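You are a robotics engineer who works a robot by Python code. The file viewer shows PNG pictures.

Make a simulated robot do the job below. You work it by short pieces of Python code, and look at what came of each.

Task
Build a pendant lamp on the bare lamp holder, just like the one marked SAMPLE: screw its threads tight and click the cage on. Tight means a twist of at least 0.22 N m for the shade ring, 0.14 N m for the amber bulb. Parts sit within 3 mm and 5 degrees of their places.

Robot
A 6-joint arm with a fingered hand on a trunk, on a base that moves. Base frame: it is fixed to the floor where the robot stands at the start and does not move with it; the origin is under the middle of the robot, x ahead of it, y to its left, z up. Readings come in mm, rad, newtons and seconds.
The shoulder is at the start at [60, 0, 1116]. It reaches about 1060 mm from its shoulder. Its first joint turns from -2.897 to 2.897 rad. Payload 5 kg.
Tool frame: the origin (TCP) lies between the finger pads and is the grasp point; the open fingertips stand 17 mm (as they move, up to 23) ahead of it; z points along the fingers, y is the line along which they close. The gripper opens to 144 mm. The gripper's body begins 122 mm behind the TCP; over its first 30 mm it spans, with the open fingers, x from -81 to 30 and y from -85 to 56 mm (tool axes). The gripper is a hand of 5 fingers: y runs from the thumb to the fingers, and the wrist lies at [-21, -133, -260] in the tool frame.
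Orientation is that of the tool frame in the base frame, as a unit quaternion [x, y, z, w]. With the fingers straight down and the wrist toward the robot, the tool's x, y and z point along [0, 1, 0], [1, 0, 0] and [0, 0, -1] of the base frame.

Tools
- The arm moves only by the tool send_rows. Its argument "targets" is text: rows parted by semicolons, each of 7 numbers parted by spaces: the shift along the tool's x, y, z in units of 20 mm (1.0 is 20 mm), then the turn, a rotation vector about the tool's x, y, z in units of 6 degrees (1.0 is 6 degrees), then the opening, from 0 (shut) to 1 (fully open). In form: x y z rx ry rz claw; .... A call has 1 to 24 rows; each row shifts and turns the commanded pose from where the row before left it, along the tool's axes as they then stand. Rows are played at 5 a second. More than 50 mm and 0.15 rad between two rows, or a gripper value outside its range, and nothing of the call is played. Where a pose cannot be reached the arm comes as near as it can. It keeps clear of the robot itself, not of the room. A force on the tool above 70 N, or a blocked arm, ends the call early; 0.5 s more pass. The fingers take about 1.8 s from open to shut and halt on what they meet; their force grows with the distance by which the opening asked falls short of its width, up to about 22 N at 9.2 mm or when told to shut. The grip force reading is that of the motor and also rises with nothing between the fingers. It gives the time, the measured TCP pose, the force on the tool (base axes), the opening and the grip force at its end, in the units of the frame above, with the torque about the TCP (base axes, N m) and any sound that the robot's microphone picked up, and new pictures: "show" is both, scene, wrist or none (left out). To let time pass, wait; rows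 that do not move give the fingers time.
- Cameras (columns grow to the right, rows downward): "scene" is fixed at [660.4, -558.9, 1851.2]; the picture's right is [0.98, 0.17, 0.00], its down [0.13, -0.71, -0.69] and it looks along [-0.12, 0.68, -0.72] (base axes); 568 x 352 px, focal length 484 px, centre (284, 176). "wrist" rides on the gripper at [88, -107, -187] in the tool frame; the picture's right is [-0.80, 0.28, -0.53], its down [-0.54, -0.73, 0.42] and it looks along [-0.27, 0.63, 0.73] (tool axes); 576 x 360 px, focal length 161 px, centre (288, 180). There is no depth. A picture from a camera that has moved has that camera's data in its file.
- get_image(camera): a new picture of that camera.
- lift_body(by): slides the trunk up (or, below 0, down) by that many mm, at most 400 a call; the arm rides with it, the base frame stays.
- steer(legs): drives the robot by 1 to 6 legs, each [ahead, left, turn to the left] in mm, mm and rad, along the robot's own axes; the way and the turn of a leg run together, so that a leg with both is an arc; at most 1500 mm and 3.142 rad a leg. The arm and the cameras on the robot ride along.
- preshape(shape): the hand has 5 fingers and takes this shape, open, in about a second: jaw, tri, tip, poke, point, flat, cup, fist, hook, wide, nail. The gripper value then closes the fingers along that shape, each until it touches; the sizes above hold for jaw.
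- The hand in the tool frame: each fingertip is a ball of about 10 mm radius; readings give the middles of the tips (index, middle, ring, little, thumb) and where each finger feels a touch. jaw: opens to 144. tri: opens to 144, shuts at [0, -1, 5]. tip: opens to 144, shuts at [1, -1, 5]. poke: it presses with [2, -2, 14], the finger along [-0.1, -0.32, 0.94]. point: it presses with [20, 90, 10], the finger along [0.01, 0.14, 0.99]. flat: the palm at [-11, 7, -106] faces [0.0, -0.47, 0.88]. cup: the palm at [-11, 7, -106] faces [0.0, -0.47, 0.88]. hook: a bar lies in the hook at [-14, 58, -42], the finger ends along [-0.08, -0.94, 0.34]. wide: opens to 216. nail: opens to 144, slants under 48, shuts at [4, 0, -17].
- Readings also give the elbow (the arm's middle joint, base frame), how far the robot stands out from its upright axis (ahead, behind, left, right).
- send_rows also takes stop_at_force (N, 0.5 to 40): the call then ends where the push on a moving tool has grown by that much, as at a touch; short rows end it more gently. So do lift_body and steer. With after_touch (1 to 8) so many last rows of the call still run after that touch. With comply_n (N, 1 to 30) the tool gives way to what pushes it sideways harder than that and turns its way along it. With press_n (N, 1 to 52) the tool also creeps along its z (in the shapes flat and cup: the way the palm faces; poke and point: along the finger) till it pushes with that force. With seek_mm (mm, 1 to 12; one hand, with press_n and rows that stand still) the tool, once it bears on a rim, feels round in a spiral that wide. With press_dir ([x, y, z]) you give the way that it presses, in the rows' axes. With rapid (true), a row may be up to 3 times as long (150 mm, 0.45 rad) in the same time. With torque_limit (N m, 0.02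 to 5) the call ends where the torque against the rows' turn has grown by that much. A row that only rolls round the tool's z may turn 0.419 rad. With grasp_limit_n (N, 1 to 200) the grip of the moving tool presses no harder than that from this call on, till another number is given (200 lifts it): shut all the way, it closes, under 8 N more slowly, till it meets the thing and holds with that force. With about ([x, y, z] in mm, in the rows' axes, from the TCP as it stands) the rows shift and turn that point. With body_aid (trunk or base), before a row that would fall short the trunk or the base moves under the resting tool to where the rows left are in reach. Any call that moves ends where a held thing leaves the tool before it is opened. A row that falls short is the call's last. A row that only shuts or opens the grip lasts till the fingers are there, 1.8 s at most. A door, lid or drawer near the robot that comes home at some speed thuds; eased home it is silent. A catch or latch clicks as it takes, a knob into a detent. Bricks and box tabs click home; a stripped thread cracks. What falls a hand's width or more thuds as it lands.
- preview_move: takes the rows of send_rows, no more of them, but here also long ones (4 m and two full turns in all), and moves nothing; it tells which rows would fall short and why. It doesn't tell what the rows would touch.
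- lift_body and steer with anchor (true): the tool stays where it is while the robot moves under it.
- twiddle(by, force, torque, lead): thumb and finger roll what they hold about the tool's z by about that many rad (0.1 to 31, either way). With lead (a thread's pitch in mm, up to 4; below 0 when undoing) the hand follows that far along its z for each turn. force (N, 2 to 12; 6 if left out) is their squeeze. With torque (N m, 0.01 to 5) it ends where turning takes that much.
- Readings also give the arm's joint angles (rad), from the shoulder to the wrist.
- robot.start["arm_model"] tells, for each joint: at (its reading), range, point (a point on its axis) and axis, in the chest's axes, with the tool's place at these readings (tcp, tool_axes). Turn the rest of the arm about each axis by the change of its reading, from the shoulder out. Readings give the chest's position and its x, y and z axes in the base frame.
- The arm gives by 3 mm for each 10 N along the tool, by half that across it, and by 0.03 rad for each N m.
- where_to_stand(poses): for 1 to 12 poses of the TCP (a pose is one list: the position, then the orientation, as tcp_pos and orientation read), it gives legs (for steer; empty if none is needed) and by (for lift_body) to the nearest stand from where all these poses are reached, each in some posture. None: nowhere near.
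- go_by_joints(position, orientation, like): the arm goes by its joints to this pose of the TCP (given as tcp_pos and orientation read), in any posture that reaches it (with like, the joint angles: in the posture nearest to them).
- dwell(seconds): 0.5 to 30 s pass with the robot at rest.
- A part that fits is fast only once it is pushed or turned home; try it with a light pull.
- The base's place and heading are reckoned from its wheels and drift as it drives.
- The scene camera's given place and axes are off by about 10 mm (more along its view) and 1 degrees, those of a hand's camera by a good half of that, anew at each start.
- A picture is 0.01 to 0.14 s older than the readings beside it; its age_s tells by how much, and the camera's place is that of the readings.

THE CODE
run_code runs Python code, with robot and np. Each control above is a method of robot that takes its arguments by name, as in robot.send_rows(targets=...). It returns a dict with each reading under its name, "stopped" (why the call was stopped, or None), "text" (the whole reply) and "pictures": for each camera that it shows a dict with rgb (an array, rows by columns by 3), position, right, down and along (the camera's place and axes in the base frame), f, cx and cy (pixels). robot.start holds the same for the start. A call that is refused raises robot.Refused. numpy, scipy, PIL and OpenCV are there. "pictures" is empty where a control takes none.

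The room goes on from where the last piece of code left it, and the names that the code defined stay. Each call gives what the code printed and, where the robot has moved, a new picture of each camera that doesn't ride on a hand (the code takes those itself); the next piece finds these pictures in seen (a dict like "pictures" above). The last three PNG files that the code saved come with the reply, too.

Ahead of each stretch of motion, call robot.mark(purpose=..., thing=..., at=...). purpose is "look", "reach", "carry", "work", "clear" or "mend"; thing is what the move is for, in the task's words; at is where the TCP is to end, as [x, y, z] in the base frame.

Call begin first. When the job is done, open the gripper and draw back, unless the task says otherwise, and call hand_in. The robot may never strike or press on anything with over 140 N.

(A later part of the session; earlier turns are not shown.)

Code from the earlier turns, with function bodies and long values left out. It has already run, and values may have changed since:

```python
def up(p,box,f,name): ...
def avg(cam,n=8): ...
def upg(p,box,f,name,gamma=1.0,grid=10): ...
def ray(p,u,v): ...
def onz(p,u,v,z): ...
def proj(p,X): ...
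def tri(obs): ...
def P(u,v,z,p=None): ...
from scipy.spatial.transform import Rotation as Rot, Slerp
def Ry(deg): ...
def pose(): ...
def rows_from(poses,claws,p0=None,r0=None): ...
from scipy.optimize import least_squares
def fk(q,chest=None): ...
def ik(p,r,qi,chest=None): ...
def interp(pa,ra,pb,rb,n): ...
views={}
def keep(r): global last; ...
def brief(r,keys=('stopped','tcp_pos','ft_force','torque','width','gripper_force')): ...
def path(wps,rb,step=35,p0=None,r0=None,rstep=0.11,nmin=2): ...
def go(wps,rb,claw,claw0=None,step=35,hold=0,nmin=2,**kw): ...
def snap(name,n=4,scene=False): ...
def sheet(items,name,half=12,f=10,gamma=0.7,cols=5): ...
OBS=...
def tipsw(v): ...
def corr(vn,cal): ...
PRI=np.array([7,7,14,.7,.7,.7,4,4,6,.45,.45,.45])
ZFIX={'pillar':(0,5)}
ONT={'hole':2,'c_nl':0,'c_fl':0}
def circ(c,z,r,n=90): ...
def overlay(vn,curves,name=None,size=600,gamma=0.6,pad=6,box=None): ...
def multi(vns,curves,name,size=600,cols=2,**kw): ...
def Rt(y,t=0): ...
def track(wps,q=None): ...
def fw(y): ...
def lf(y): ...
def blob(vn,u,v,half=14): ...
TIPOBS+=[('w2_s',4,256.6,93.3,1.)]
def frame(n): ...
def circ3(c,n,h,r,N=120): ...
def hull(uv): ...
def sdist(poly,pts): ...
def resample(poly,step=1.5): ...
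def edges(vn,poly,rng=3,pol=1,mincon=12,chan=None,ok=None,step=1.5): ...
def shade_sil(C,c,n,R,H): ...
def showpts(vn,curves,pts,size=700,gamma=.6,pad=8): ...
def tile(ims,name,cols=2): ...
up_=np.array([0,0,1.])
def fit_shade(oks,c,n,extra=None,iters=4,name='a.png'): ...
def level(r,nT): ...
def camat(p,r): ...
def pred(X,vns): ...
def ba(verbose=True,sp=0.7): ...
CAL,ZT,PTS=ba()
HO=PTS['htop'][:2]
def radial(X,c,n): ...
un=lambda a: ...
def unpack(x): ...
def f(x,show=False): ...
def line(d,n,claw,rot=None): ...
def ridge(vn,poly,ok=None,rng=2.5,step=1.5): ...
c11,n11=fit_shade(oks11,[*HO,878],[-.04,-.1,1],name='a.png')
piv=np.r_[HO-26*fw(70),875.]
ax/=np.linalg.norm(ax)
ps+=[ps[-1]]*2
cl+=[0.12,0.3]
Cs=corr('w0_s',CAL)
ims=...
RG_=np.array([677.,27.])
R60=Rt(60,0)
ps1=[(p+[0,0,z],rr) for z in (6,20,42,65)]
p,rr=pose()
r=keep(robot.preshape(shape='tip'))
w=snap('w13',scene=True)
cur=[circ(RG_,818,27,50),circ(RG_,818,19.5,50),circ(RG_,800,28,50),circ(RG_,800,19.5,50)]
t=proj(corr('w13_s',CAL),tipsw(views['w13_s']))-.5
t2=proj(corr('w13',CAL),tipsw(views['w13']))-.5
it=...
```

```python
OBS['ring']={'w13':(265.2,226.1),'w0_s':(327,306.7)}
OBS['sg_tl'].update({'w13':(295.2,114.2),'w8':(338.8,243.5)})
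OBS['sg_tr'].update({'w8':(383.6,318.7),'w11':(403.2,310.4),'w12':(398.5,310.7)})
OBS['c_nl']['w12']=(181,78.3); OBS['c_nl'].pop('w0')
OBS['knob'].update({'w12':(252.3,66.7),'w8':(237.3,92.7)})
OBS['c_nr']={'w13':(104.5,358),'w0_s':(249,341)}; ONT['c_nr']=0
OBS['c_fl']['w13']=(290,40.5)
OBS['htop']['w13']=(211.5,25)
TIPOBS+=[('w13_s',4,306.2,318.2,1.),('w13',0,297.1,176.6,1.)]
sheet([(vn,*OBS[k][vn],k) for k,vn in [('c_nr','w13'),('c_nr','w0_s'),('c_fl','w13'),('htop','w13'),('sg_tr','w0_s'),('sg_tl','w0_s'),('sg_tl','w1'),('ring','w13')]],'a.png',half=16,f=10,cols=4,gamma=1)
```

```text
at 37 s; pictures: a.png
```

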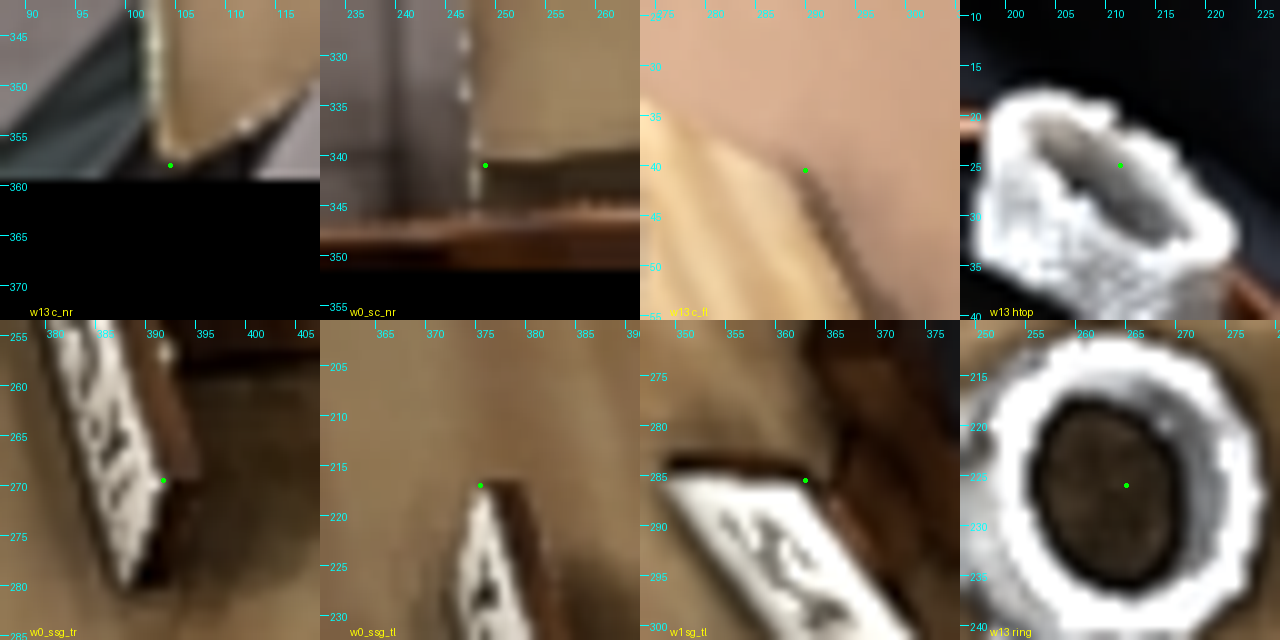

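```python
OBS['c_nr']={'w13':(103.8,358.3),'w0_s':(248,340.4)}
OBS['htop']['w13']=(210.3,26.2); OBS['c_fl']['w13']=(288.8,40.8)
OBS['sg_tl']['w0_s']=(375.7,216.5)
# bulb sphere centre from its outline
yel=lambda a:a[...,0]-a[...,2]
def sph(C,c,R,N=120):
    d=c-C['position'];D=np.linalg.norm(d);return circ3(C['position'],d/D,D-R*R/D,R*np.sqrt(1-(R/D)**2),N)
bc=np.array([666,181,895.]);bR=29
def fit_bulb(vns,bc,bR,fixR=False,show='a.png',extra_ok={}):
    for it in range(4):
        E={}
        for vn in vns:
            C=corr(vn,CAL);c2=proj(C,bc);dn=proj(C,bc-[0,0,20])-c2;dn/=np.linalg.norm(dn)
            eo=extra_ok.get(vn,lambda u,v:True)
            ok=lambda u,v:((np.array([u,v])+.5-c2)@dn)/np.linalg.norm(np.array([u,v])+.5-c2)<0.2 and eo(u,v)
            E[vn]=edges(vn,hull(proj(C,sph(C,bc,bR))),rng=5 if it<2 else 2,pol=-1,chan=yel,ok=ok,mincon=8)
        f=lambda x:np.concatenate([sdist(hull(proj(corr(vn,CAL),sph(corr(vn,CAL),x[:3],bR if fixR else x[3]))),e) for vn,e in E.items()])
        s=least_squares(f,[*bc,bR],loss='soft_l1',f_scale=.4);bc=s.x[:3];bR=bR if fixR else s.x[3]
    print('bulb',bc.round(1),round(bR,1),np.std(s.fun).round(2))
    tile([showpts(vn,[sph(corr(vn,CAL),bc,bR,60)],e,400,gamma=1,pad=12) for vn,e in E.items()],show,cols=3)
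    return bc,bR
def ba(verbose=True,sp=0.7,sr=0.12):
    names=list(OBS); wv=sorted({vn for o in OBS.values() for vn in o if not vn.endswith('_s')}); n=len(names)
    X0=np.concatenate([tri([(views[vn],u+.5,v+.5) for vn,(u,v) in OBS[k].items()])[0] for k in names])
    used=set(wv)|{vn for o in OBS.values() for vn in o}|{t[0] for t in TIPOBS}
    def f(x,show=False):
        cal=x[:12];zt=x[12];res=list(cal/PRI);C0={vn:corr(vn,cal) for vn in used};C=dict(C0)
        for j,vn in enumerate(wv):
            o=x[13+3*n+6*j:19+3*n+6*j];res+=list(o[:3]/sp)+list(o[3:]/sr);C[vn]=corr(vn,np.r_[cal[:6],cal[6:]+o])
            if show: print(vn,o.round(1),end=' ')
        if show: print()
        for i,k in enumerate(names):
            X=x[13+3*i:16+3*i];rr={}
            for vn,(u,v) in OBS[k].items():
                e=proj(C[vn],X)-.5-(u,v);res+=list(e/0.5);rr[vn]=e.round(1).tolist()
            if k in ZFIX: res.append((X[2]-ZFIX[k][0])/ZFIX[k][1])
            if k in ONT: res.append((X[2]-zt-ONT[k])/1.)
            if show: print(k,X.round(1),rr)
        for vn,i,u,v,s in TIPOBS:
            e=proj(C0[vn],tipsw(views[vn])[i])-.5-(u,v);res+=list(e/s)
            if show: print('tip',vn,i,e.round(1),end='; ')
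        return np.array(res)
    s=least_squares(f,np.r_[CAL,798,X0,np.zeros(6*len(wv))],loss='soft_l1',f_scale=1.5,max_nfev=30)
    if verbose: f(s.x,True)
    sd=np.sqrt(np.diag(np.linalg.inv(s.jac.T@s.jac)))
    print('\ncal',s.x[:12].round(2),'\nsd',sd[:13].round(2),'zt',s.x[12].round(1))
    return s.x[:12],s.x[12],{k:s.x[13+3*i:16+3*i] for i,k in enumerate(names)}
CAL,ZT,PTS=ba(); HO=PTS['htop'][:2]
bc,bR=fit_bulb(['w0_s','w8','w11','w12','w13'],bc,bR)
RG_=PTS['ring'][:2];zr=PTS['ring'][2]
cur=[circ(RG_,zr,24.5,50),circ(RG_,zr,19,50),circ(RG_,ZT+2,30,50),circ(RG_,ZT,19,50)]
tile([overlay('w13',cur,size=700,gamma=1.1,pad=5),overlay('w0_s',cur,size=700,gamma=1.1,pad=5)],'b.png')
```

```text
w0 [ 0.1 -0.4 -0.1  0.2  0.   0. ] w1 [-0.2 -0.  -0.1  0.   0.   0. ] w11 [ 0.1  0.2 -0.2 -0.1  0.   0. ] w12 [ 0.3 -0.   0.3 -0.   0.  -0. ] w13 [ 0.1  0.1  0.2 -0.1 -0.  -0.1] w2 [-0.1 -0.  -0.1 -0.   0.   0. ] w3 [-0.5  0.5 -0.7 -0.  -0.  -0.1] w6 [ 0.4 -0.3  0.2  0.   0.   0. ] w7 [-0.6 -0.  -0.6  0.  -0.1 -0. ] w8 [ 0.1  0.2  1.  -0.   0.   0. ] 
hole [677.8 648.7 801.9] {'w0_s': [-0.2, -0.3], 'w0': [-0.6, 0.3], 'w1': [0.0, 0.1], 'w3': [0.3, 0.0], 'w2': [0.2, 0.0]}
c_nl [296.  687.3 800.1] {'w0_s': [0.1, 0.4], 'w1': [0.0, -0.1], 'w12': [-0.1, -0.2]}
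c_fl [889.1 847.8 800.1] {'w0_s': [-0.1, 0.1], 'w0': [0.1, -0.4], 'w1': [0.4, -0.2], 'w13': [-0.9, 0.2]}
knob [432. 619. 949.] {'w0_s': [-0.1, -0.6], 'w0': [0.5, -0.9], 'w1': [-0.2, -0.1], 'w3': [-0.3, 0.1], 'w6': [0.1, -0.1], 'w7': [-0.5, -0.2], 'w2': [-0.1, -0.1], 'w12': [0.3, 0.6], 'w8': [0.7, 1.0]}
htop [562.7 346.5 908.4] {'w0_s': [-0.1, -0.1], 'w1': [-0.2, 0.1], 'w7': [0.2, -0.1], 'w2': [-0.0, 0.0], 'w13': [0.1, 0.1]}
blk_nl [502.8 382.4 833.9] {'w0_s': [0.5, -0.5], 'w1': [0.2, -0.1], 'w7': [-0.4, 0.2]}
pillar [ 601.3 1253.     0.1] {'w0': [0.0, 0.1], 'w1': [0.0, -0.1]}
sg_tl [774.1 295.  850.1] {'w0_s': [0.4, -0.1], 'w1': [-1.1, 0.7], 'w7': [0.1, 0.1], 'w13': [0.3, -0.2], 'w8': [-0.1, -0.1]}
sg_tr [818.1 133.  848.9] {'w0_s': [-0.1, 0.5], 'w1': [0.2, 0.1], 'w8': [-0.2, -0.3], 'w11': [0.1, 0.2], 'w12': [0.1, -0.3]}
sg_br [816.1 132.8 802.8] {'w0_s': [-0.4, 0.2], 'w1': [0.4, -0.5]}
ring [674.2  25.6 816.9] {'w13': [-0.0, 0.1], 'w0_s': [0.1, -0.1]}
c_nr [506.2 -81.2 800.2] {'w13': [0.0, -0.0], 'w0_s': [-0.1, 0.1]}
tip w0 0 [ 0.1 -0.5]; tip w1 0 [0.3 0.3]; tip w0 4 [ 0.  -0.7]; tip w1 4 [ 0.4 -0.7]; tip w0_s 4 [-0.3  0.6]; tip w1_s 4 [-0.1  1. ]; tip w2_s 4 [0.2 0.2]; tip w13_s 4 [ 1.  -0.8]; tip w13 0 [-0.1  1. ]; 
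cal [ 2.73  1.03 -0.4   0.43  0.42 -0.18 -0.8  -0.52  3.4  -0.35  0.33  0.08] 
sd [4.28 4.63 3.79 0.2  0.18 0.14 1.   1.03 1.34 0.13 0.17 0.13 1.81] zt 800.1
bulb [661.2 181.1 889.2] 28.1 0.64
at 37 s; pictures: a.png, b.png
```

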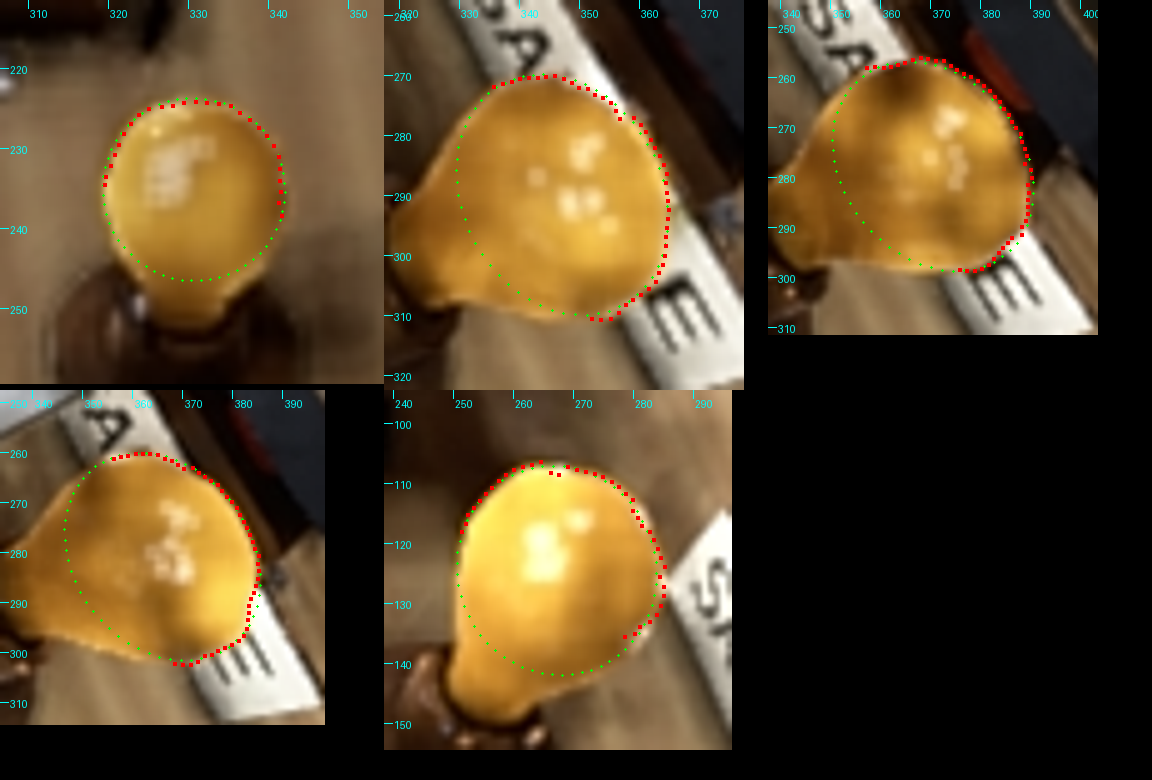

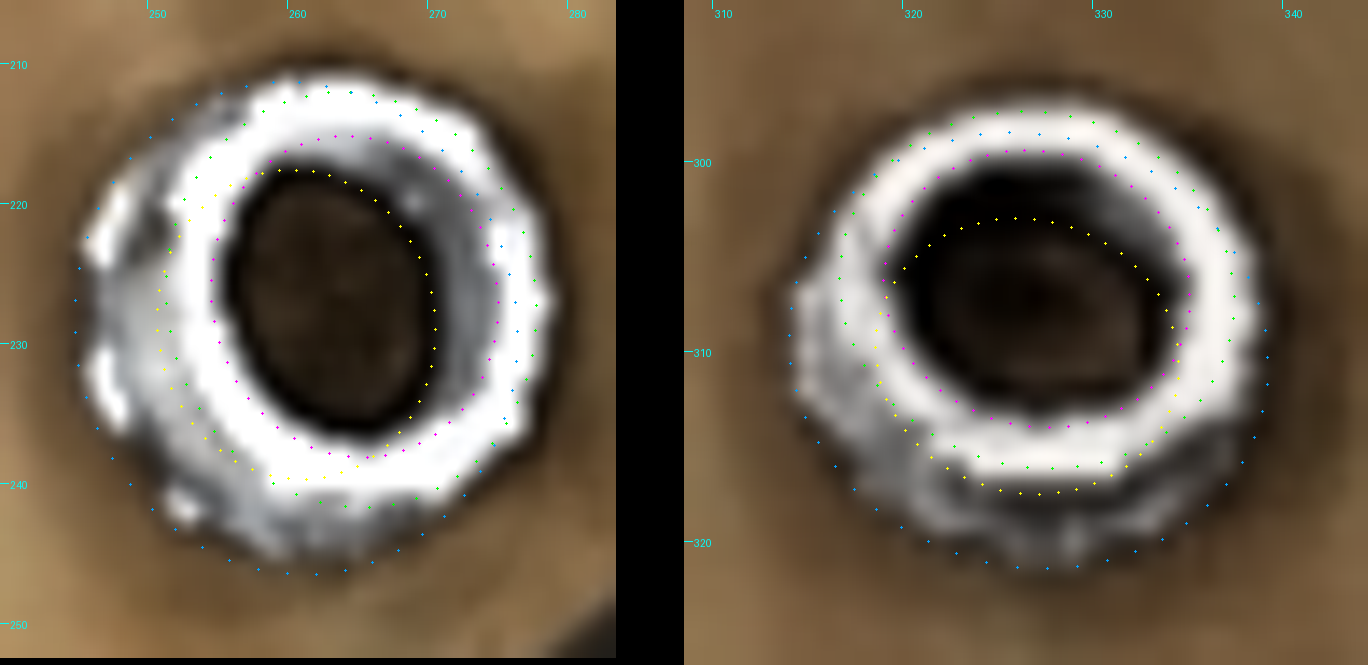

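```python
g=RG_-0.8*lf(60)+1*fw(60)
robot.mark(purpose='reach',thing='shade ring',at=[*g.round(1),818.5])
r=go([(*g,828)],R60,0.53,claw0=0.97,step=14)
print(r['fingertips'])
p,rr=pose()
ps=[(np.r_[g,z],R60) for z in np.linspace(p[2],818.5,4)[1:]]
r=keep(robot.send_rows(targets=rows_from(ps,[0.53]*3),stop_at_force=4)); print(r['text'])
w=snap('w14')
overlay('w14',cur,'a.png',size=900,gamma=1.0,pad=25)
```

```text
{'stopped': None, 'tcp_pos': [674.6, 27.5, 827.7], 'ft_force': [0.3, 1.2, 0.3], 'torque': [0.01, -0.02, 0.06], 'width': 82.5, 'gripper_force': 8.4} rpy [ 0.19  0.17 59.98]
[[-0.4, 52.1, 6.4], [-13.2, -5.1, -67.3], [-34.9, -9.4, -78.4], [-50.7, -11.9, -88.3], [-0.5, -51.3, 4.4]]
clock: 40.1
tcp_pos: [674.9, 24.0, 818.9]
orientation: [0.259, 0.966, -0.001, -0.002]
ft_force: [0.1, 0.4, 0.0]
torque: [0.0, 0.0, -0.01]
width: 75.0
gripper_force: 0.0
shape: tip
fingertips: [[-0.6, 47.9, 6.0], [-13.2, -5.1, -67.3], [-35.7, -10.6, -79.0], [-51.5, -12.3, -87.5], [0.0, -49.0, 4.6]]
joint angles: [0.178, 0.735, 0.0, 1.653, 0.719, 0.892, -2.176]
elbow: [318.8, -46.6, 1353.6]
joints allow a turn about the tool's z of: [0.873, -1.047]
trunk travel left (down, up): [-525.0, 65.0]
robot x, y, heading: [-1.3, -1.1, -0.006]
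stands out: [769.0, 319.0, 319.0, 319.0]
chest position: [2.6, 0.7, 1116.4]
chest axes: [[1.0, 0.0, -0.0015], [0.0, 1.0, -0.0002], [0.0015, 0.0002, 1.0]]
at 40 s; pictures: scene, a.png
```

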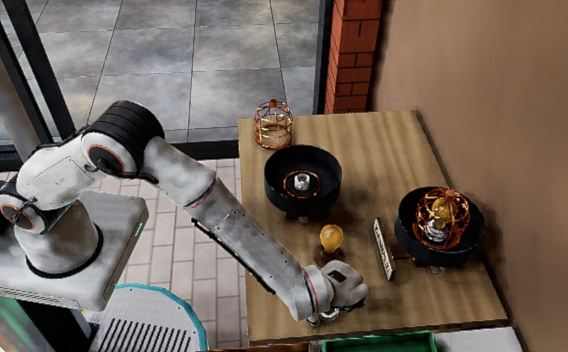

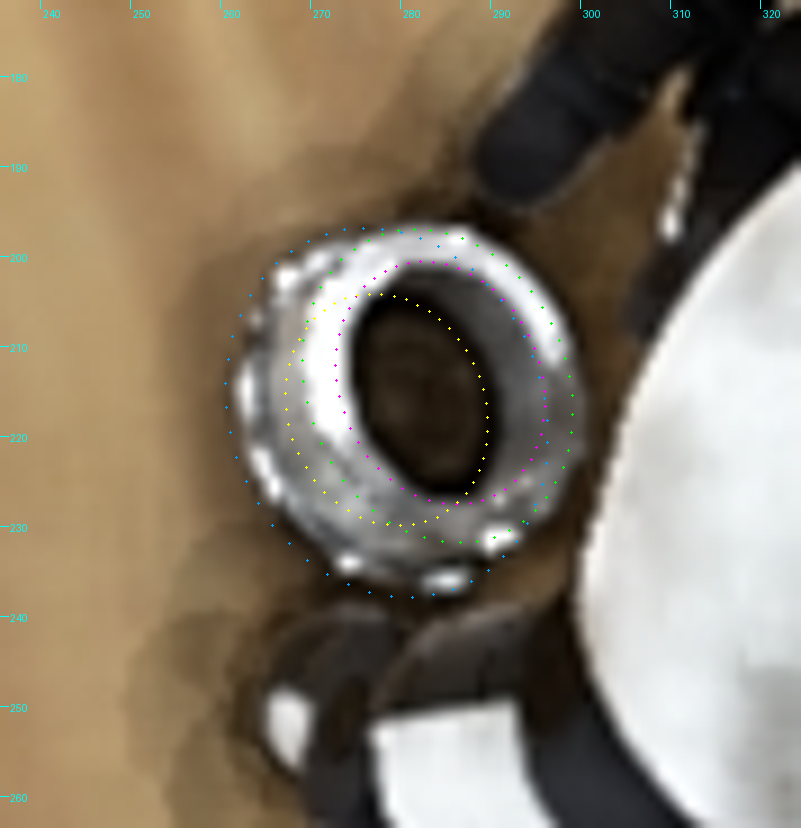

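```python
r=keep(robot.send_rows(targets='0 0.05 0 0 0 0 0.42; 0 0 0 0 0 0 0; 0 0 0 0 0 0 0',grasp_limit_n=14)); print(r['text'])
w=snap('w15')
robot.mark(purpose='carry',thing='shade ring',at=[*HO.round(1),930])
p,rr=pose()
r=go([p+[0,0,40]],rr,0,step=12,hold=2); print(r['text'])
w=snap('w16',scene=True)
tile([upg(views[v],(250,175,320,255),10,None,1.0) for v in ('w15','w16')],'a.png')
```

```text
clock: 42.4
tcp_pos: [675.1, 25.4, 819.9]
orientation: [0.259, 0.966, -0.001, -0.002]
ft_force: [-0.3, 0.2, -0.6]
mean force: [0.03, -0.29, 0.16]
torque: [-0.01, -0.02, 0.02]
width: 43.1
gripper_force: 13.6
shape: tip
fingertips: [[0.1, 31.3, 5.8], [-12.0, -4.5, -79.5], [-34.9, -9.7, -89.4], [-52.2, -9.4, -96.9], [0.1, -32.7, 4.7]]
touch: [[-0.1, 24.6, 6.0], -, -, -, [-0.2, -24.0, 4.3]]
joint angles: [0.176, 0.733, 0.0, 1.655, 0.721, 0.89, -2.175]
elbow: [320.2, -45.0, 1352.4]
joints allow a turn about the tool's z of: [0.873, -1.047]
trunk travel left (down, up): [-525.0, 65.0]
robot x, y, heading: [-1.3, -1.1, -0.006]
stands out: [769.0, 319.0, 319.0, 319.0]
chest position: [2.6, 0.7, 1116.4]
chest axes: [[1.0, 0.0, -0.0015], [0.0, 1.0, -0.0002], [0.0015, 0.0002, 1.0]]
{'stopped': None, 'tcp_pos': [675.3, 25.4, 859.5], 'ft_force': [0.2, 0.1, 0.7], 'torque': [0.01, -0.03, -0.03], 'width': 42.8, 'gripper_force': 14.3} rpy [ 0.19  0.17 59.98]
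clock: 43.9
tcp_pos: [675.3, 25.4, 859.5]
orientation: [0.259, 0.966, -0.001, -0.002]
ft_force: [0.2, 0.1, 0.7]
mean force: [-0.41, 0.33, 0.14]
torque: [0.01, -0.03, -0.03]
width: 42.8
gripper_force: 14.3
shape: tip
fingertips: [[0.1, 31.3, 5.8], [-11.8, -3.0, -83.3], [-34.9, -5.7, -93.4], [-52.1, -6.6, -99.4], [0.1, -32.7, 4.7]]
touch: [[-0.8, 23.1, 6.6], -, -, -, [0.3, -23.9, 3.0]]
joint angles: [0.176, 0.658, 0.0, 1.66, 0.651, 0.939, -2.112]
elbow: [306.1, -41.4, 1371.1]
joints allow a turn about the tool's z of: [0.873, -1.047]
trunk travel left (down, up): [-525.0, 65.0]
robot x, y, heading: [-1.3, -1.1, -0.006]
stands out: [768.0, 319.0, 319.0, 319.0]
chest position: [2.5, 0.7, 1116.3]
chest axes: [[1.0, 0.0, -0.0014], [0.0, 1.0, -0.0002], [0.0014, 0.0002, 1.0]]
at 44 s; pictures: scene, a.png
```

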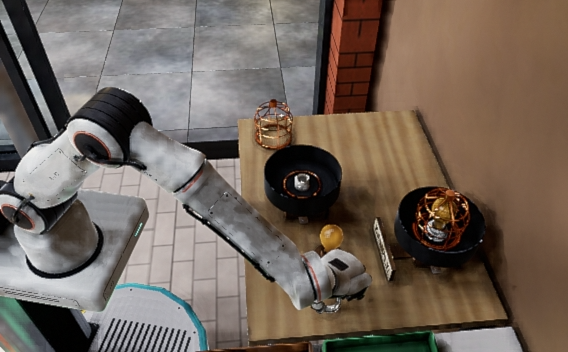

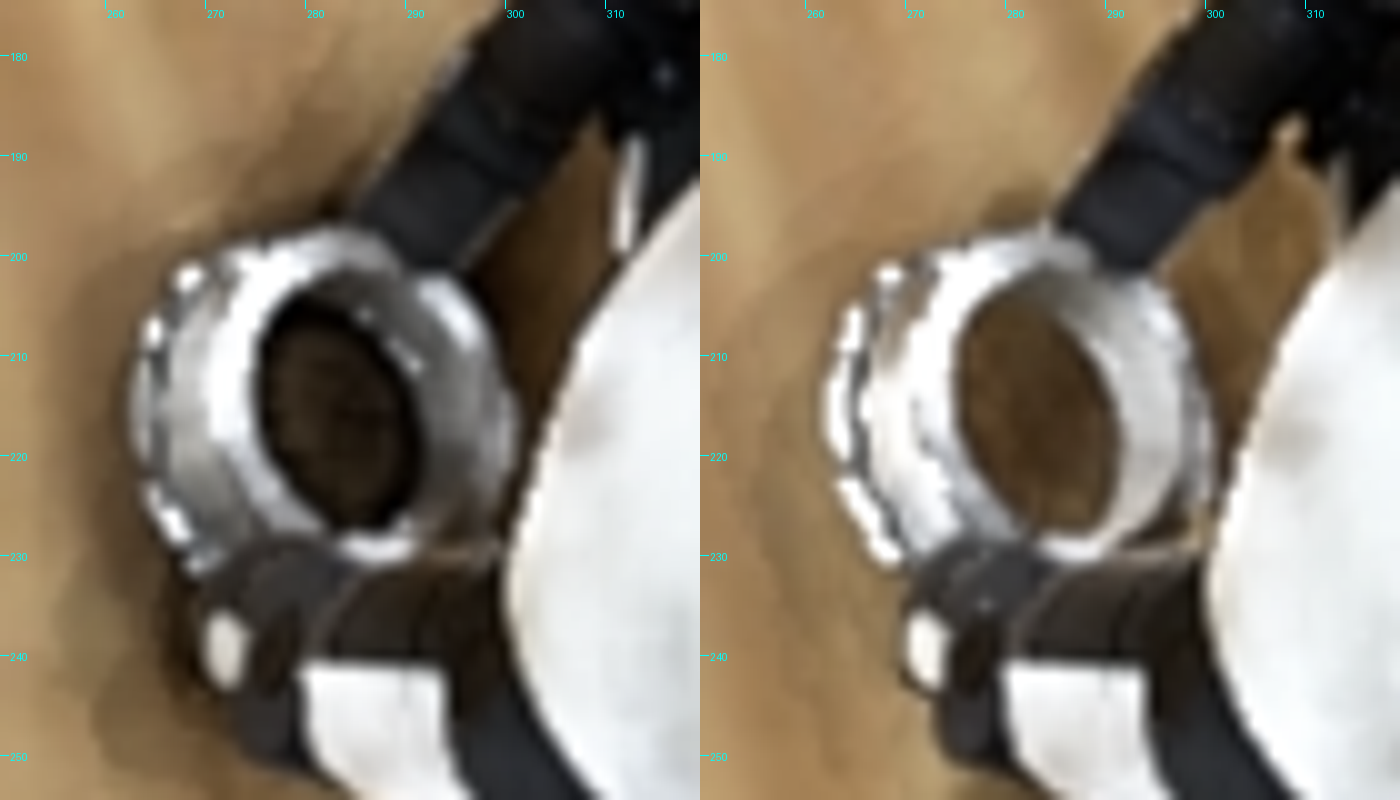

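```python
p,rr=pose()
R65=Rt(65,0)
g=HO+0.5*fw(65)
r=go([(664,55,945),(610,220,995),(566,338,978),(*g,942)],R65,0,step=30,hold=2); print(r['text'])
w=snap('w17',scene=True)
p,rr=pose()
hol=[circ(HO,908.4,19.5,50),circ(HO,908.4,14,50),circ(HO,878,19.5,50),circ(HO,886,49.7,80)]
rin=lambda p,rr,c=(0,-.5,20):[circ3(p+rr.apply(c),rr.apply([0,0,-1]),0,19,50),circ3(p+rr.apply(c),rr.apply([0,0,-1]),17,19,50)]
tile([overlay('w17',hol+rin(p,rr),size=900,gamma=1.0,pad=5),overlay('w16',rin(*views['w16']['tcp']),size=700,gamma=1.0,pad=15)],'a.png')
upg(views['w17_s'],(240,120,360,230),8,'b.png',0.6)
```

```text
{'stopped': None, 'tcp_pos': [564.7, 347.4, 941.1], 'ft_force': [-0.3, -0.5, 0.9], 'torque': [0.04, -0.03, -0.02], 'width': 42.8, 'gripper_force': 13.9} rpy [-0.06 -0.25 64.93]
clock: 49.1
tcp_pos: [564.7, 347.4, 941.1]
orientation: [0.217, 0.976, 0.002, 0.001]
ft_force: [-0.3, -0.5, 0.9]
mean force: [0.29, -0.16, -0.1]
torque: [0.04, -0.03, -0.02]
width: 42.8
gripper_force: 13.9
shape: tip
fingertips: [[0.1, 31.3, 5.8], [-11.8, -3.0, -83.3], [-34.9, -5.7, -93.4], [-52.1, -6.6, -99.4], [0.1, -32.7, 4.7]]
touch: [[0.4, 24.4, 5.6], -, -, -, [-0.5, -23.5, 4.2]]
joint angles: [-0.433, 0.382, 0.0, 1.869, 0.717, 0.62, -1.553]
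elbow: [216.6, 69.1, 1430.4]
joints allow a turn about the tool's z of: [0.349, -1.571]
trunk travel left (down, up): [-525.0, 65.0]
robot x, y, heading: [-1.3, -1.1, -0.006]
stands out: [657.0, 319.0, 414.0, 319.0]
chest position: [1.6, 1.4, 1115.9]
chest axes: [[1.0, 0.0, -0.001], [0.0, 1.0, -0.0011], [0.001, 0.0011, 1.0]]
at 49 s; pictures: scene, a.png, b.png
```

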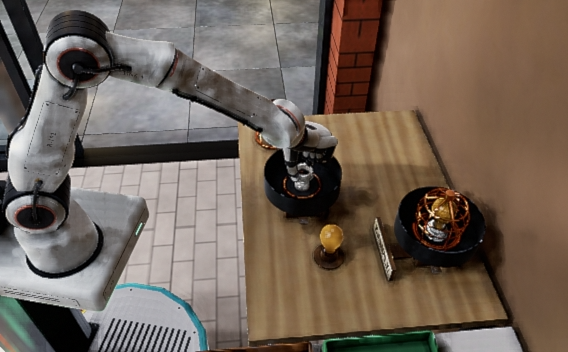

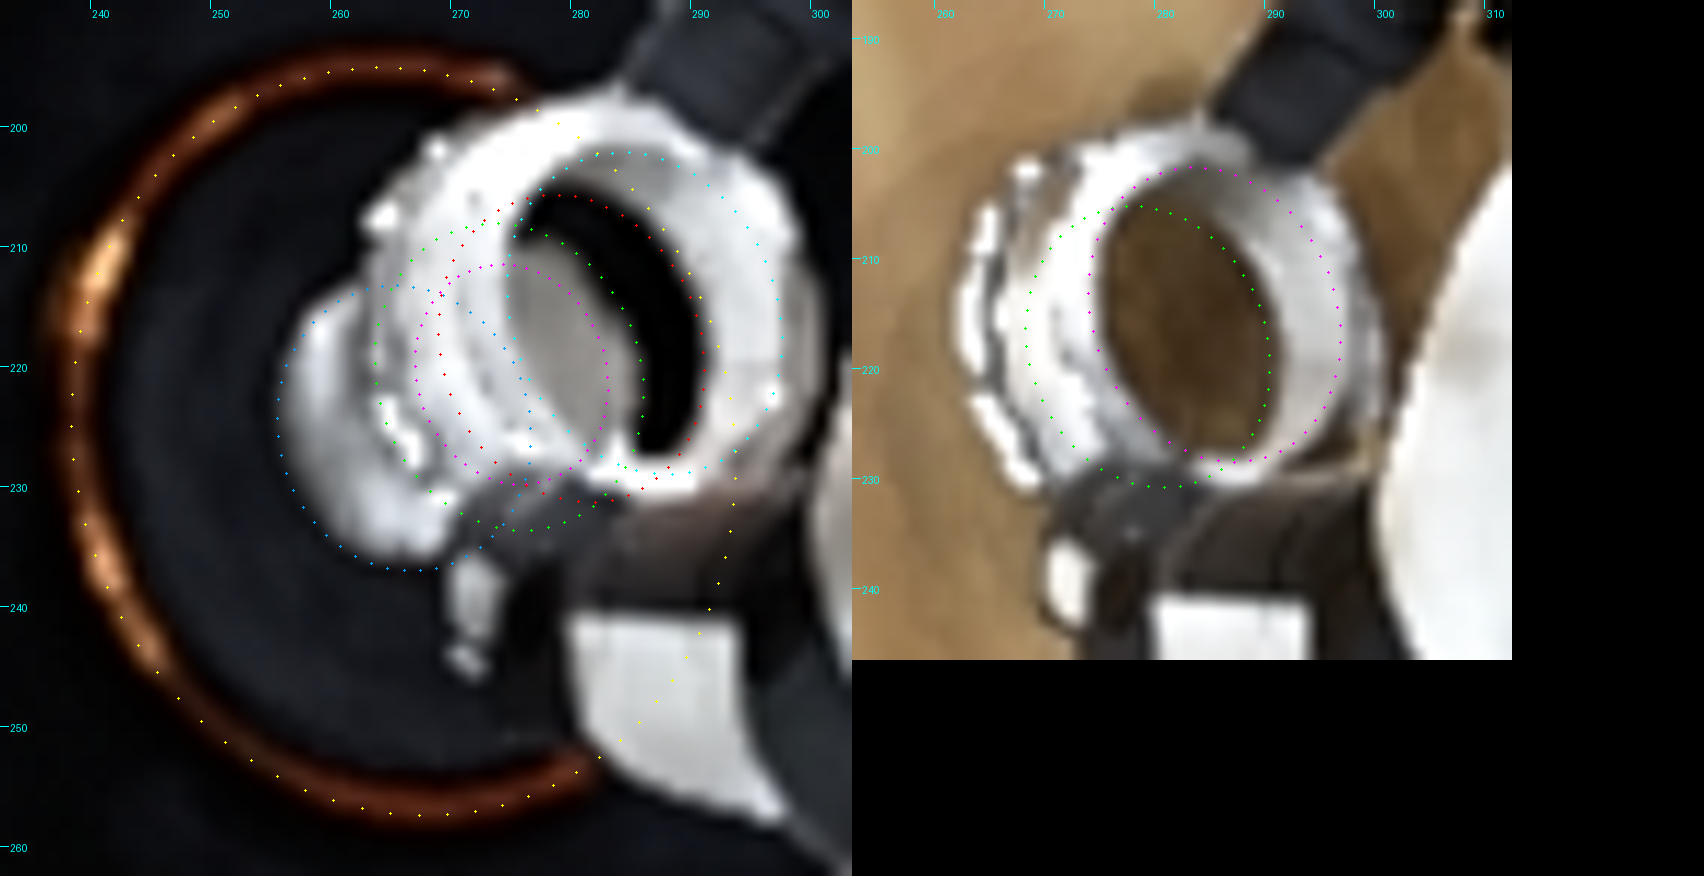

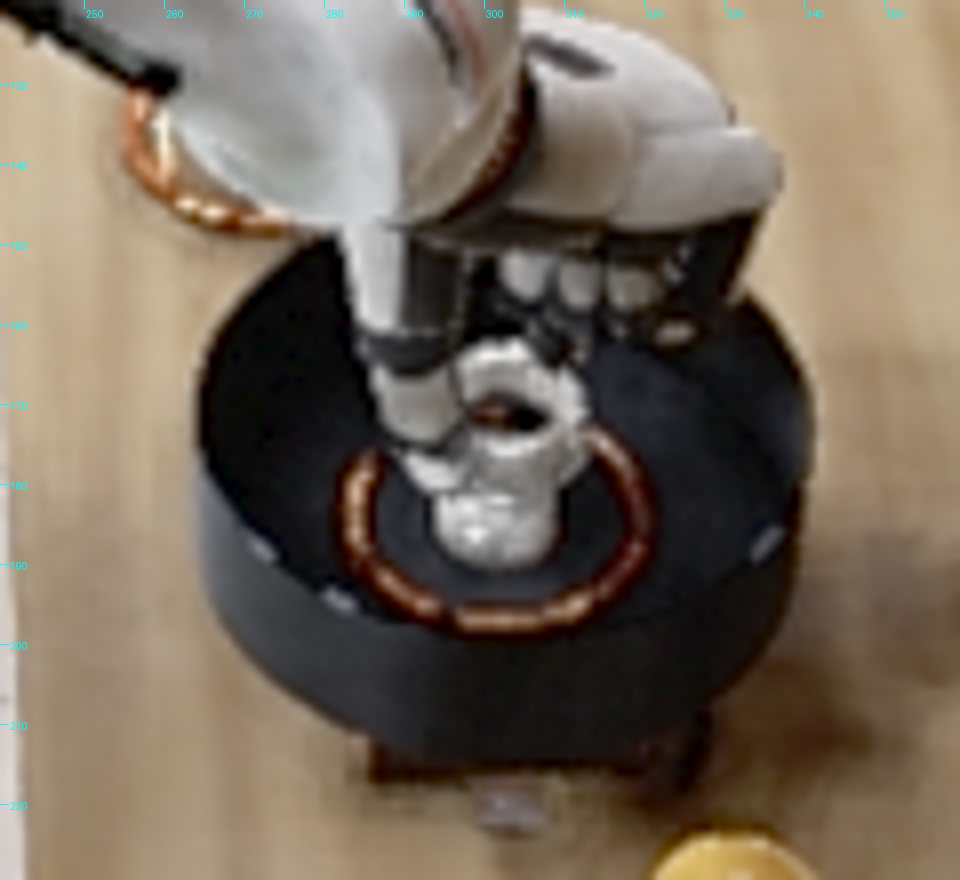

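```python
p,rr=pose()
d=np.array([-2.1,-0.2,0])
ps=[(p+d*.7+[0,0,-2.5],R65),(p+d+[0,0,-5],R65)]+[(p+d+[0,0,-5-2.5*(i+1)],R65) for i in range(14)]
r=keep(robot.send_rows(targets=rows_from(ps,[0]*len(ps)),stop_at_force=3.0)); print(r['text'])
w=snap('w18',scene=True)
p,rr=pose()
overlay('w18',hol+rin(p,rr),'a.png',size=900,gamma=1.0,pad=5)
upg(views['w18_s'],(270,150,335,210),14,'b.png',0.9)
```

```text
clock: 53.0
tcp_pos: [562.9, 347.6, 904.2]
orientation: [0.217, 0.976, -0.002, 0.002]
ft_force: [2.8, -1.5, 1.1]
torque: [0.01, -0.05, -0.03]
width: 42.5
gripper_force: 13.7
shape: tip
fingertips: [[0.1, 31.3, 5.8], [-11.8, -3.0, -83.3], [-34.9, -5.7, -93.4], [-52.1, -6.6, -99.4], [-1.5, -32.9, 3.4]]
touch: [[-0.2, 24.1, 5.4], -, -, -, [-0.8, -25.7, 3.4]]
joint angles: [-0.44, 0.44, 0.0, 1.888, 0.827, 0.557, -1.642]
elbow: [229.5, 78.6, 1417.1]
joints allow a turn about the tool's z of: [0.349, -1.571]
trunk travel left (down, up): [-525.0, 65.0]
robot x, y, heading: [-1.3, -1.1, -0.006]
stands out: [655.0, 319.0, 414.0, 319.0]
chest position: [1.8, 1.3, 1115.8]
chest axes: [[1.0, -0.0001, -0.0011], [0.0001, 1.0, -0.0011], [0.0011, 0.0011, 1.0]]
stopped in row 16: the force on the tool changed by as much as was asked; the commanded pose now lies on the row's line, as far along as the tool got
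at 53 s; pictures: scene, a.png, b.png
```

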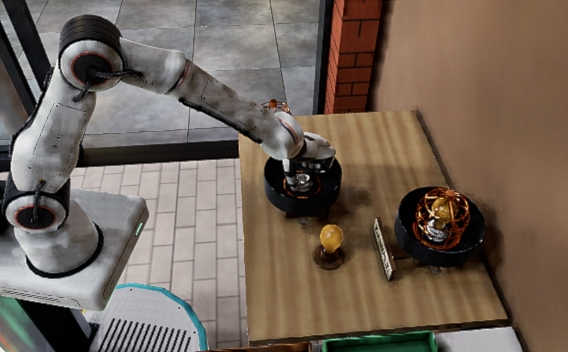

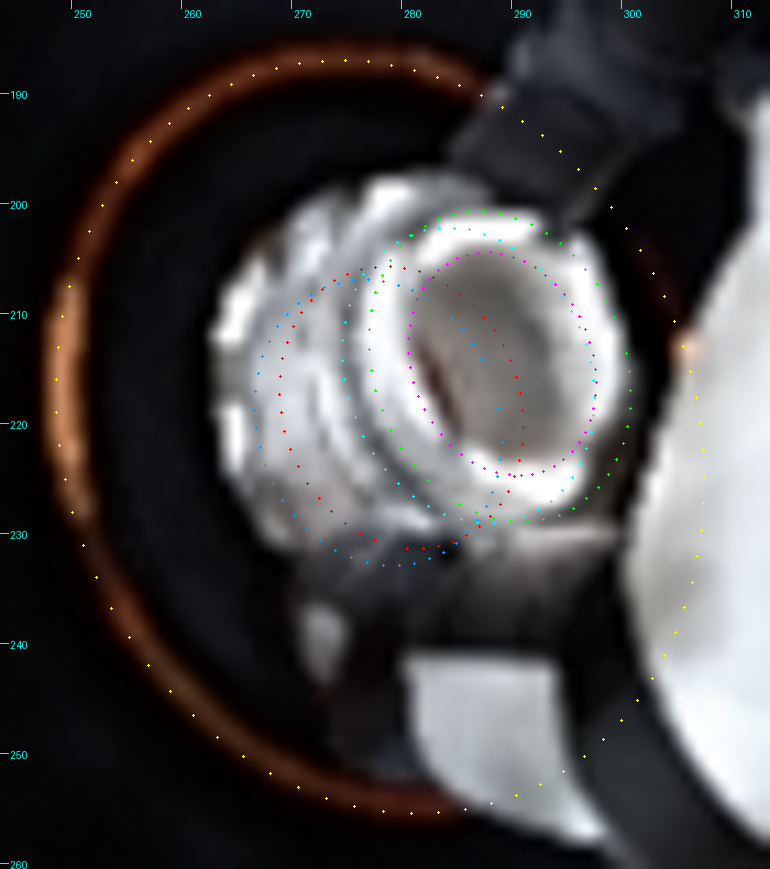

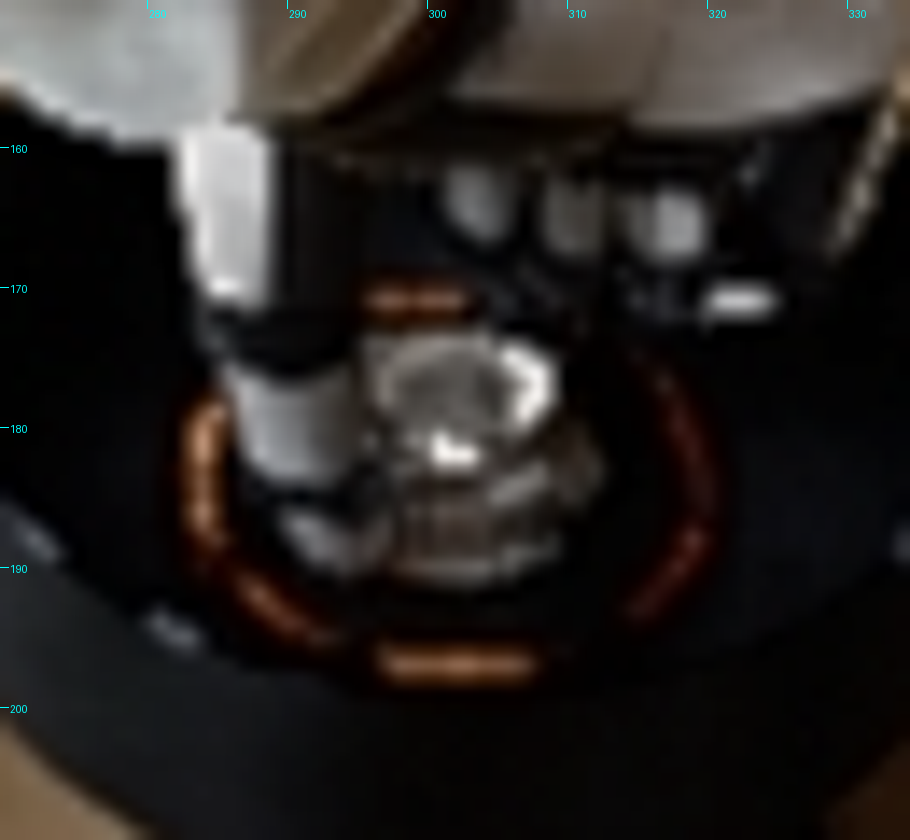

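```python
p,rr=pose()
d=np.array([0.9,-0.5,0])
ps=[(p+d,rr),(p+d,rr)]
r=keep(robot.send_rows(targets=rows_from(ps,[0]*2))); brief(r); print(r.get('mean force'))
p,rr=pose()
ps=[(p+[0,0,-1.2*(i+1)],rr) for i in range(6)]
r=keep(robot.send_rows(targets=rows_from(ps,[0]*len(ps)),stop_at_force=3.5)); print(r['text'])
```

```text
{'stopped': None, 'tcp_pos': [563.1, 347.5, 904.2], 'ft_force': [1.1, -0.7, 2.0], 'torque': [-0.02, -0.02, 0.01], 'width': 42.5, 'gripper_force': 13.7} rpy [-0.27  0.17 64.93]
None
clock: 54.7
tcp_pos: [563.3, 347.4, 904.1]
orientation: [0.217, 0.976, -0.002, 0.002]
ft_force: [0.2, -1.3, 2.0]
torque: [0.05, -0.01, 0.01]
width: 42.5
gripper_force: 14.1
shape: tip
fingertips: [[0.1, 31.3, 5.8], [-11.8, -3.0, -83.3], [-34.9, -5.7, -93.4], [-52.1, -6.6, -99.4], [-1.5, -32.9, 3.4]]
touch: [[0.6, 23.7, 5.7], -, -, -, [0.0, -24.5, 4.0]]
joint angles: [-0.438, 0.443, 0.0, 1.885, 0.826, 0.559, -1.644]
elbow: [229.5, 78.6, 1417.1]
joints allow a turn about the tool's z of: [0.349, -1.571]
trunk travel left (down, up): [-525.0, 65.0]
robot x, y, heading: [-1.3, -1.1, -0.006]
stands out: [656.0, 319.0, 414.0, 319.0]
chest position: [1.6, 1.4, 1115.8]
chest axes: [[1.0, 0.0, -0.001], [0.0, 1.0, -0.0012], [0.001, 0.0012, 1.0]]
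stopped in row 4: the force on the tool changed by as much as was asked; the commanded pose now lies on the row's line, as far along as the tool got
at 55 s; pictures: scene
```

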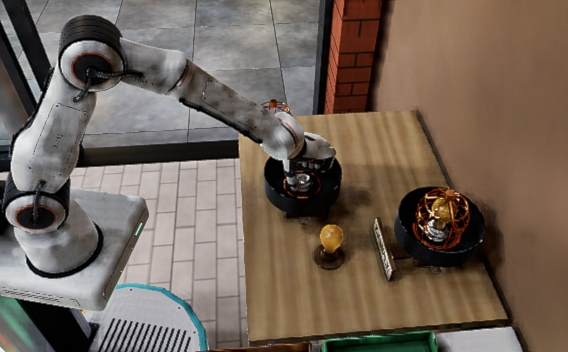

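```python
robot.mark(purpose='work',thing='shade ring',at=[563.3,347.4,899])
r=keep(robot.twiddle(by=6.3,force=9,torque=0.3,lead=2.5)); print(r['text'])
w=snap('w19',scene=True)
p,rr=pose()
tile([overlay(v,hol+[circ(HO,884,29,60)],size=800,gamma=1.0,pad=5) for v in ('w18','w19')],'a.png')
tile([upg(views[v],(270,150,335,210),12,None,0.9) for v in ('w18_s','w19_s')],'b.png')
```

```text
clock: 75.2
tcp_pos: [561.5, 348.5, 900.9]
orientation: [0.217, 0.976, -0.002, 0.002]
ft_force: [-0.7, -0.2, 0.4]
torque: [0.03, 0.01, 0.02]
width: 45.4
gripper_force: 0.0
shape: tip
fingertips: [[10.5, 32.7, 5.8], [-11.8, -5.5, -73.8], [-35.1, -8.0, -84.0], [-52.2, -10.2, -93.6], [-10.2, -35.3, 4.7]]
joint angles: [-0.438, 0.447, 0.0, 1.887, 0.834, 0.555, -1.653]
elbow: [230.0, 81.3, 1418.6]
trunk travel left (down, up): [-525.0, 65.0]
robot x, y, heading: [-1.3, -1.1, -0.006]
stands out: [656.0, 319.0, 419.0, 319.0]
chest position: [1.6, 1.5, 1115.9]
chest axes: [[1.0, 0.0, -0.001], [0.0, 1.0, -0.0012], [0.001, 0.0012, 1.0]]
fingers rolled: 6.336
strokes: 10
at 75 s; pictures: scene, a.png, b.png
```

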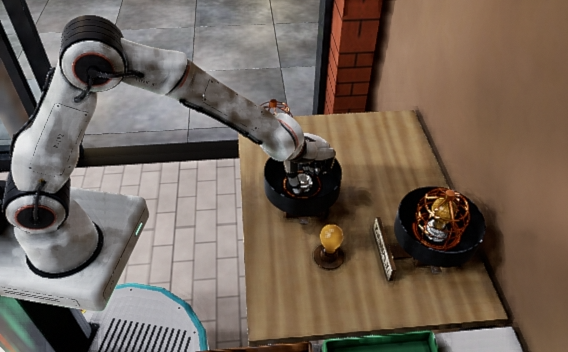

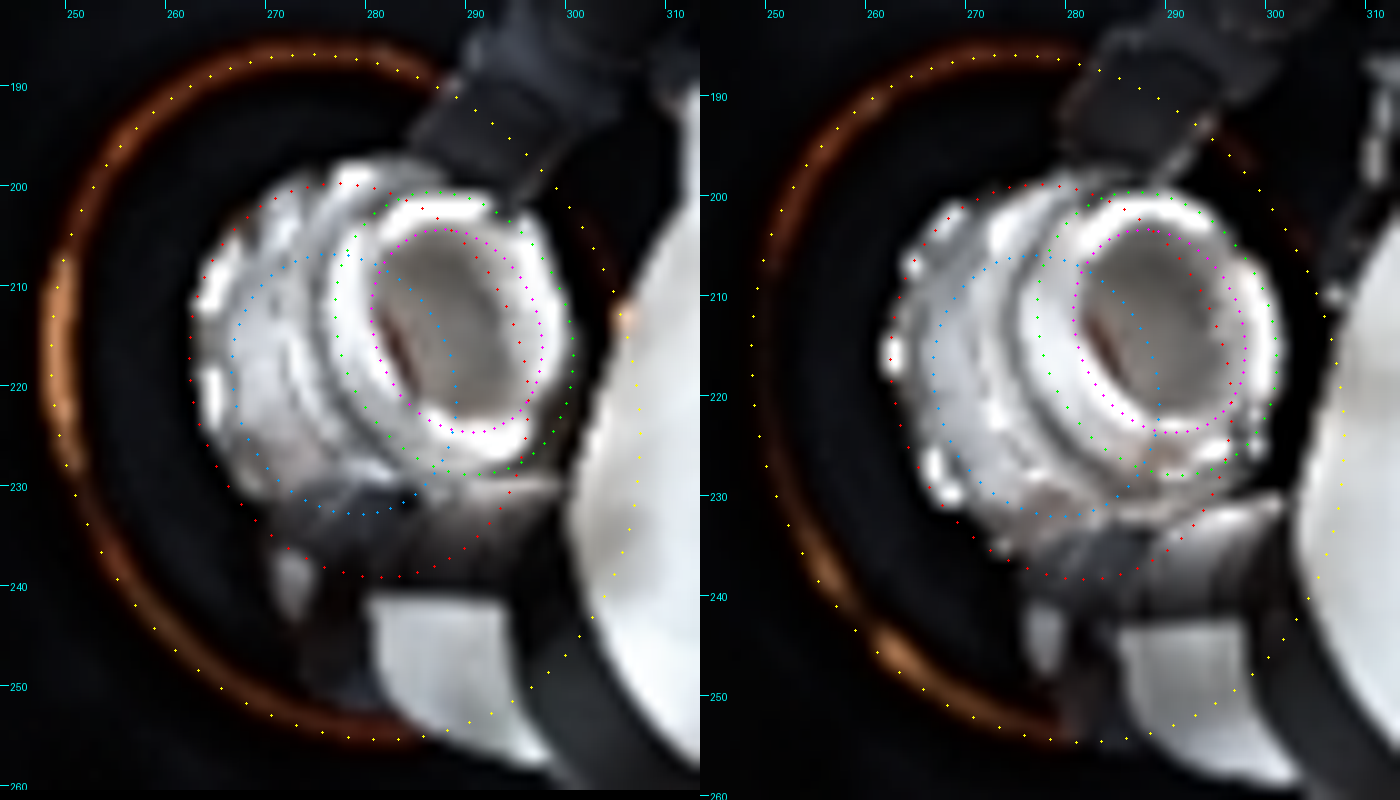

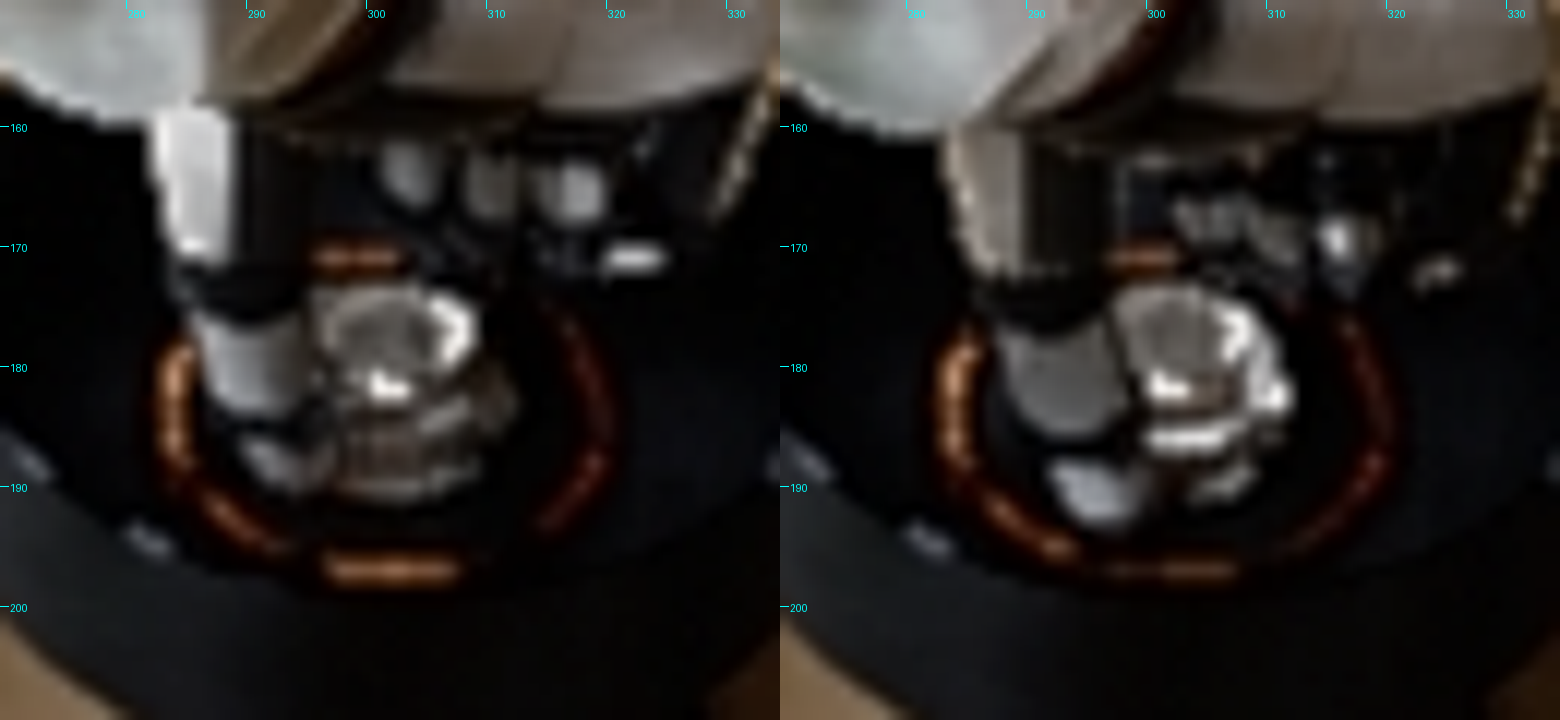

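```python
r=keep(robot.twiddle(by=9.5,force=11,torque=0.3,lead=2.5)); print(r['text'])
w=snap('w20',scene=True)
tile([overlay(v,hol+[circ(HO,880,29,60)],size=800,gamma=1.0,pad=5) for v in ('w19','w20')],'a.png')
tile([upg(views[v],(270,150,335,210),12,None,0.9) for v in ('w19_s','w20_s')],'b.png')
```

```text
clock: 125.2
tcp_pos: [561.8, 345.2, 896.4]
orientation: [-0.128, 0.992, -0.001, -0.007]
ft_force: [-0.2, 0.4, 0.4]
mean force: [-0.6, -0.22, 0.69]
torque: [0.01, 0.01, 0.03]
width: 55.3
gripper_force: 0.0
shape: tip
fingertips: [[1.1, 38.4, 6.0], [-11.8, -3.0, -83.1], [-36.3, -7.1, -92.2], [-51.9, -8.0, -100.2], [0.0, -39.3, 4.1]]
joint angles: [-0.377, 0.661, 0.0, 1.553, 0.457, 1.19, -2.232]
elbow: [290.4, 89.4, 1372.5]
trunk travel left (down, up): [-525.0, 65.0]
robot x, y, heading: [-1.3, -1.1, -0.006]
stands out: [683.0, 319.0, 415.0, 319.0]
chest position: [1.9, 1.5, 1115.9]
chest axes: [[1.0, 0.0, -0.0013], [0.0, 1.0, -0.0013], [0.0013, 0.0013, 1.0]]
fingers rolled: 8.535
strokes: 14
stopped: the twist at the wrist rose to the torque asked for
at 125 s; pictures: scene, a.png, b.png
```

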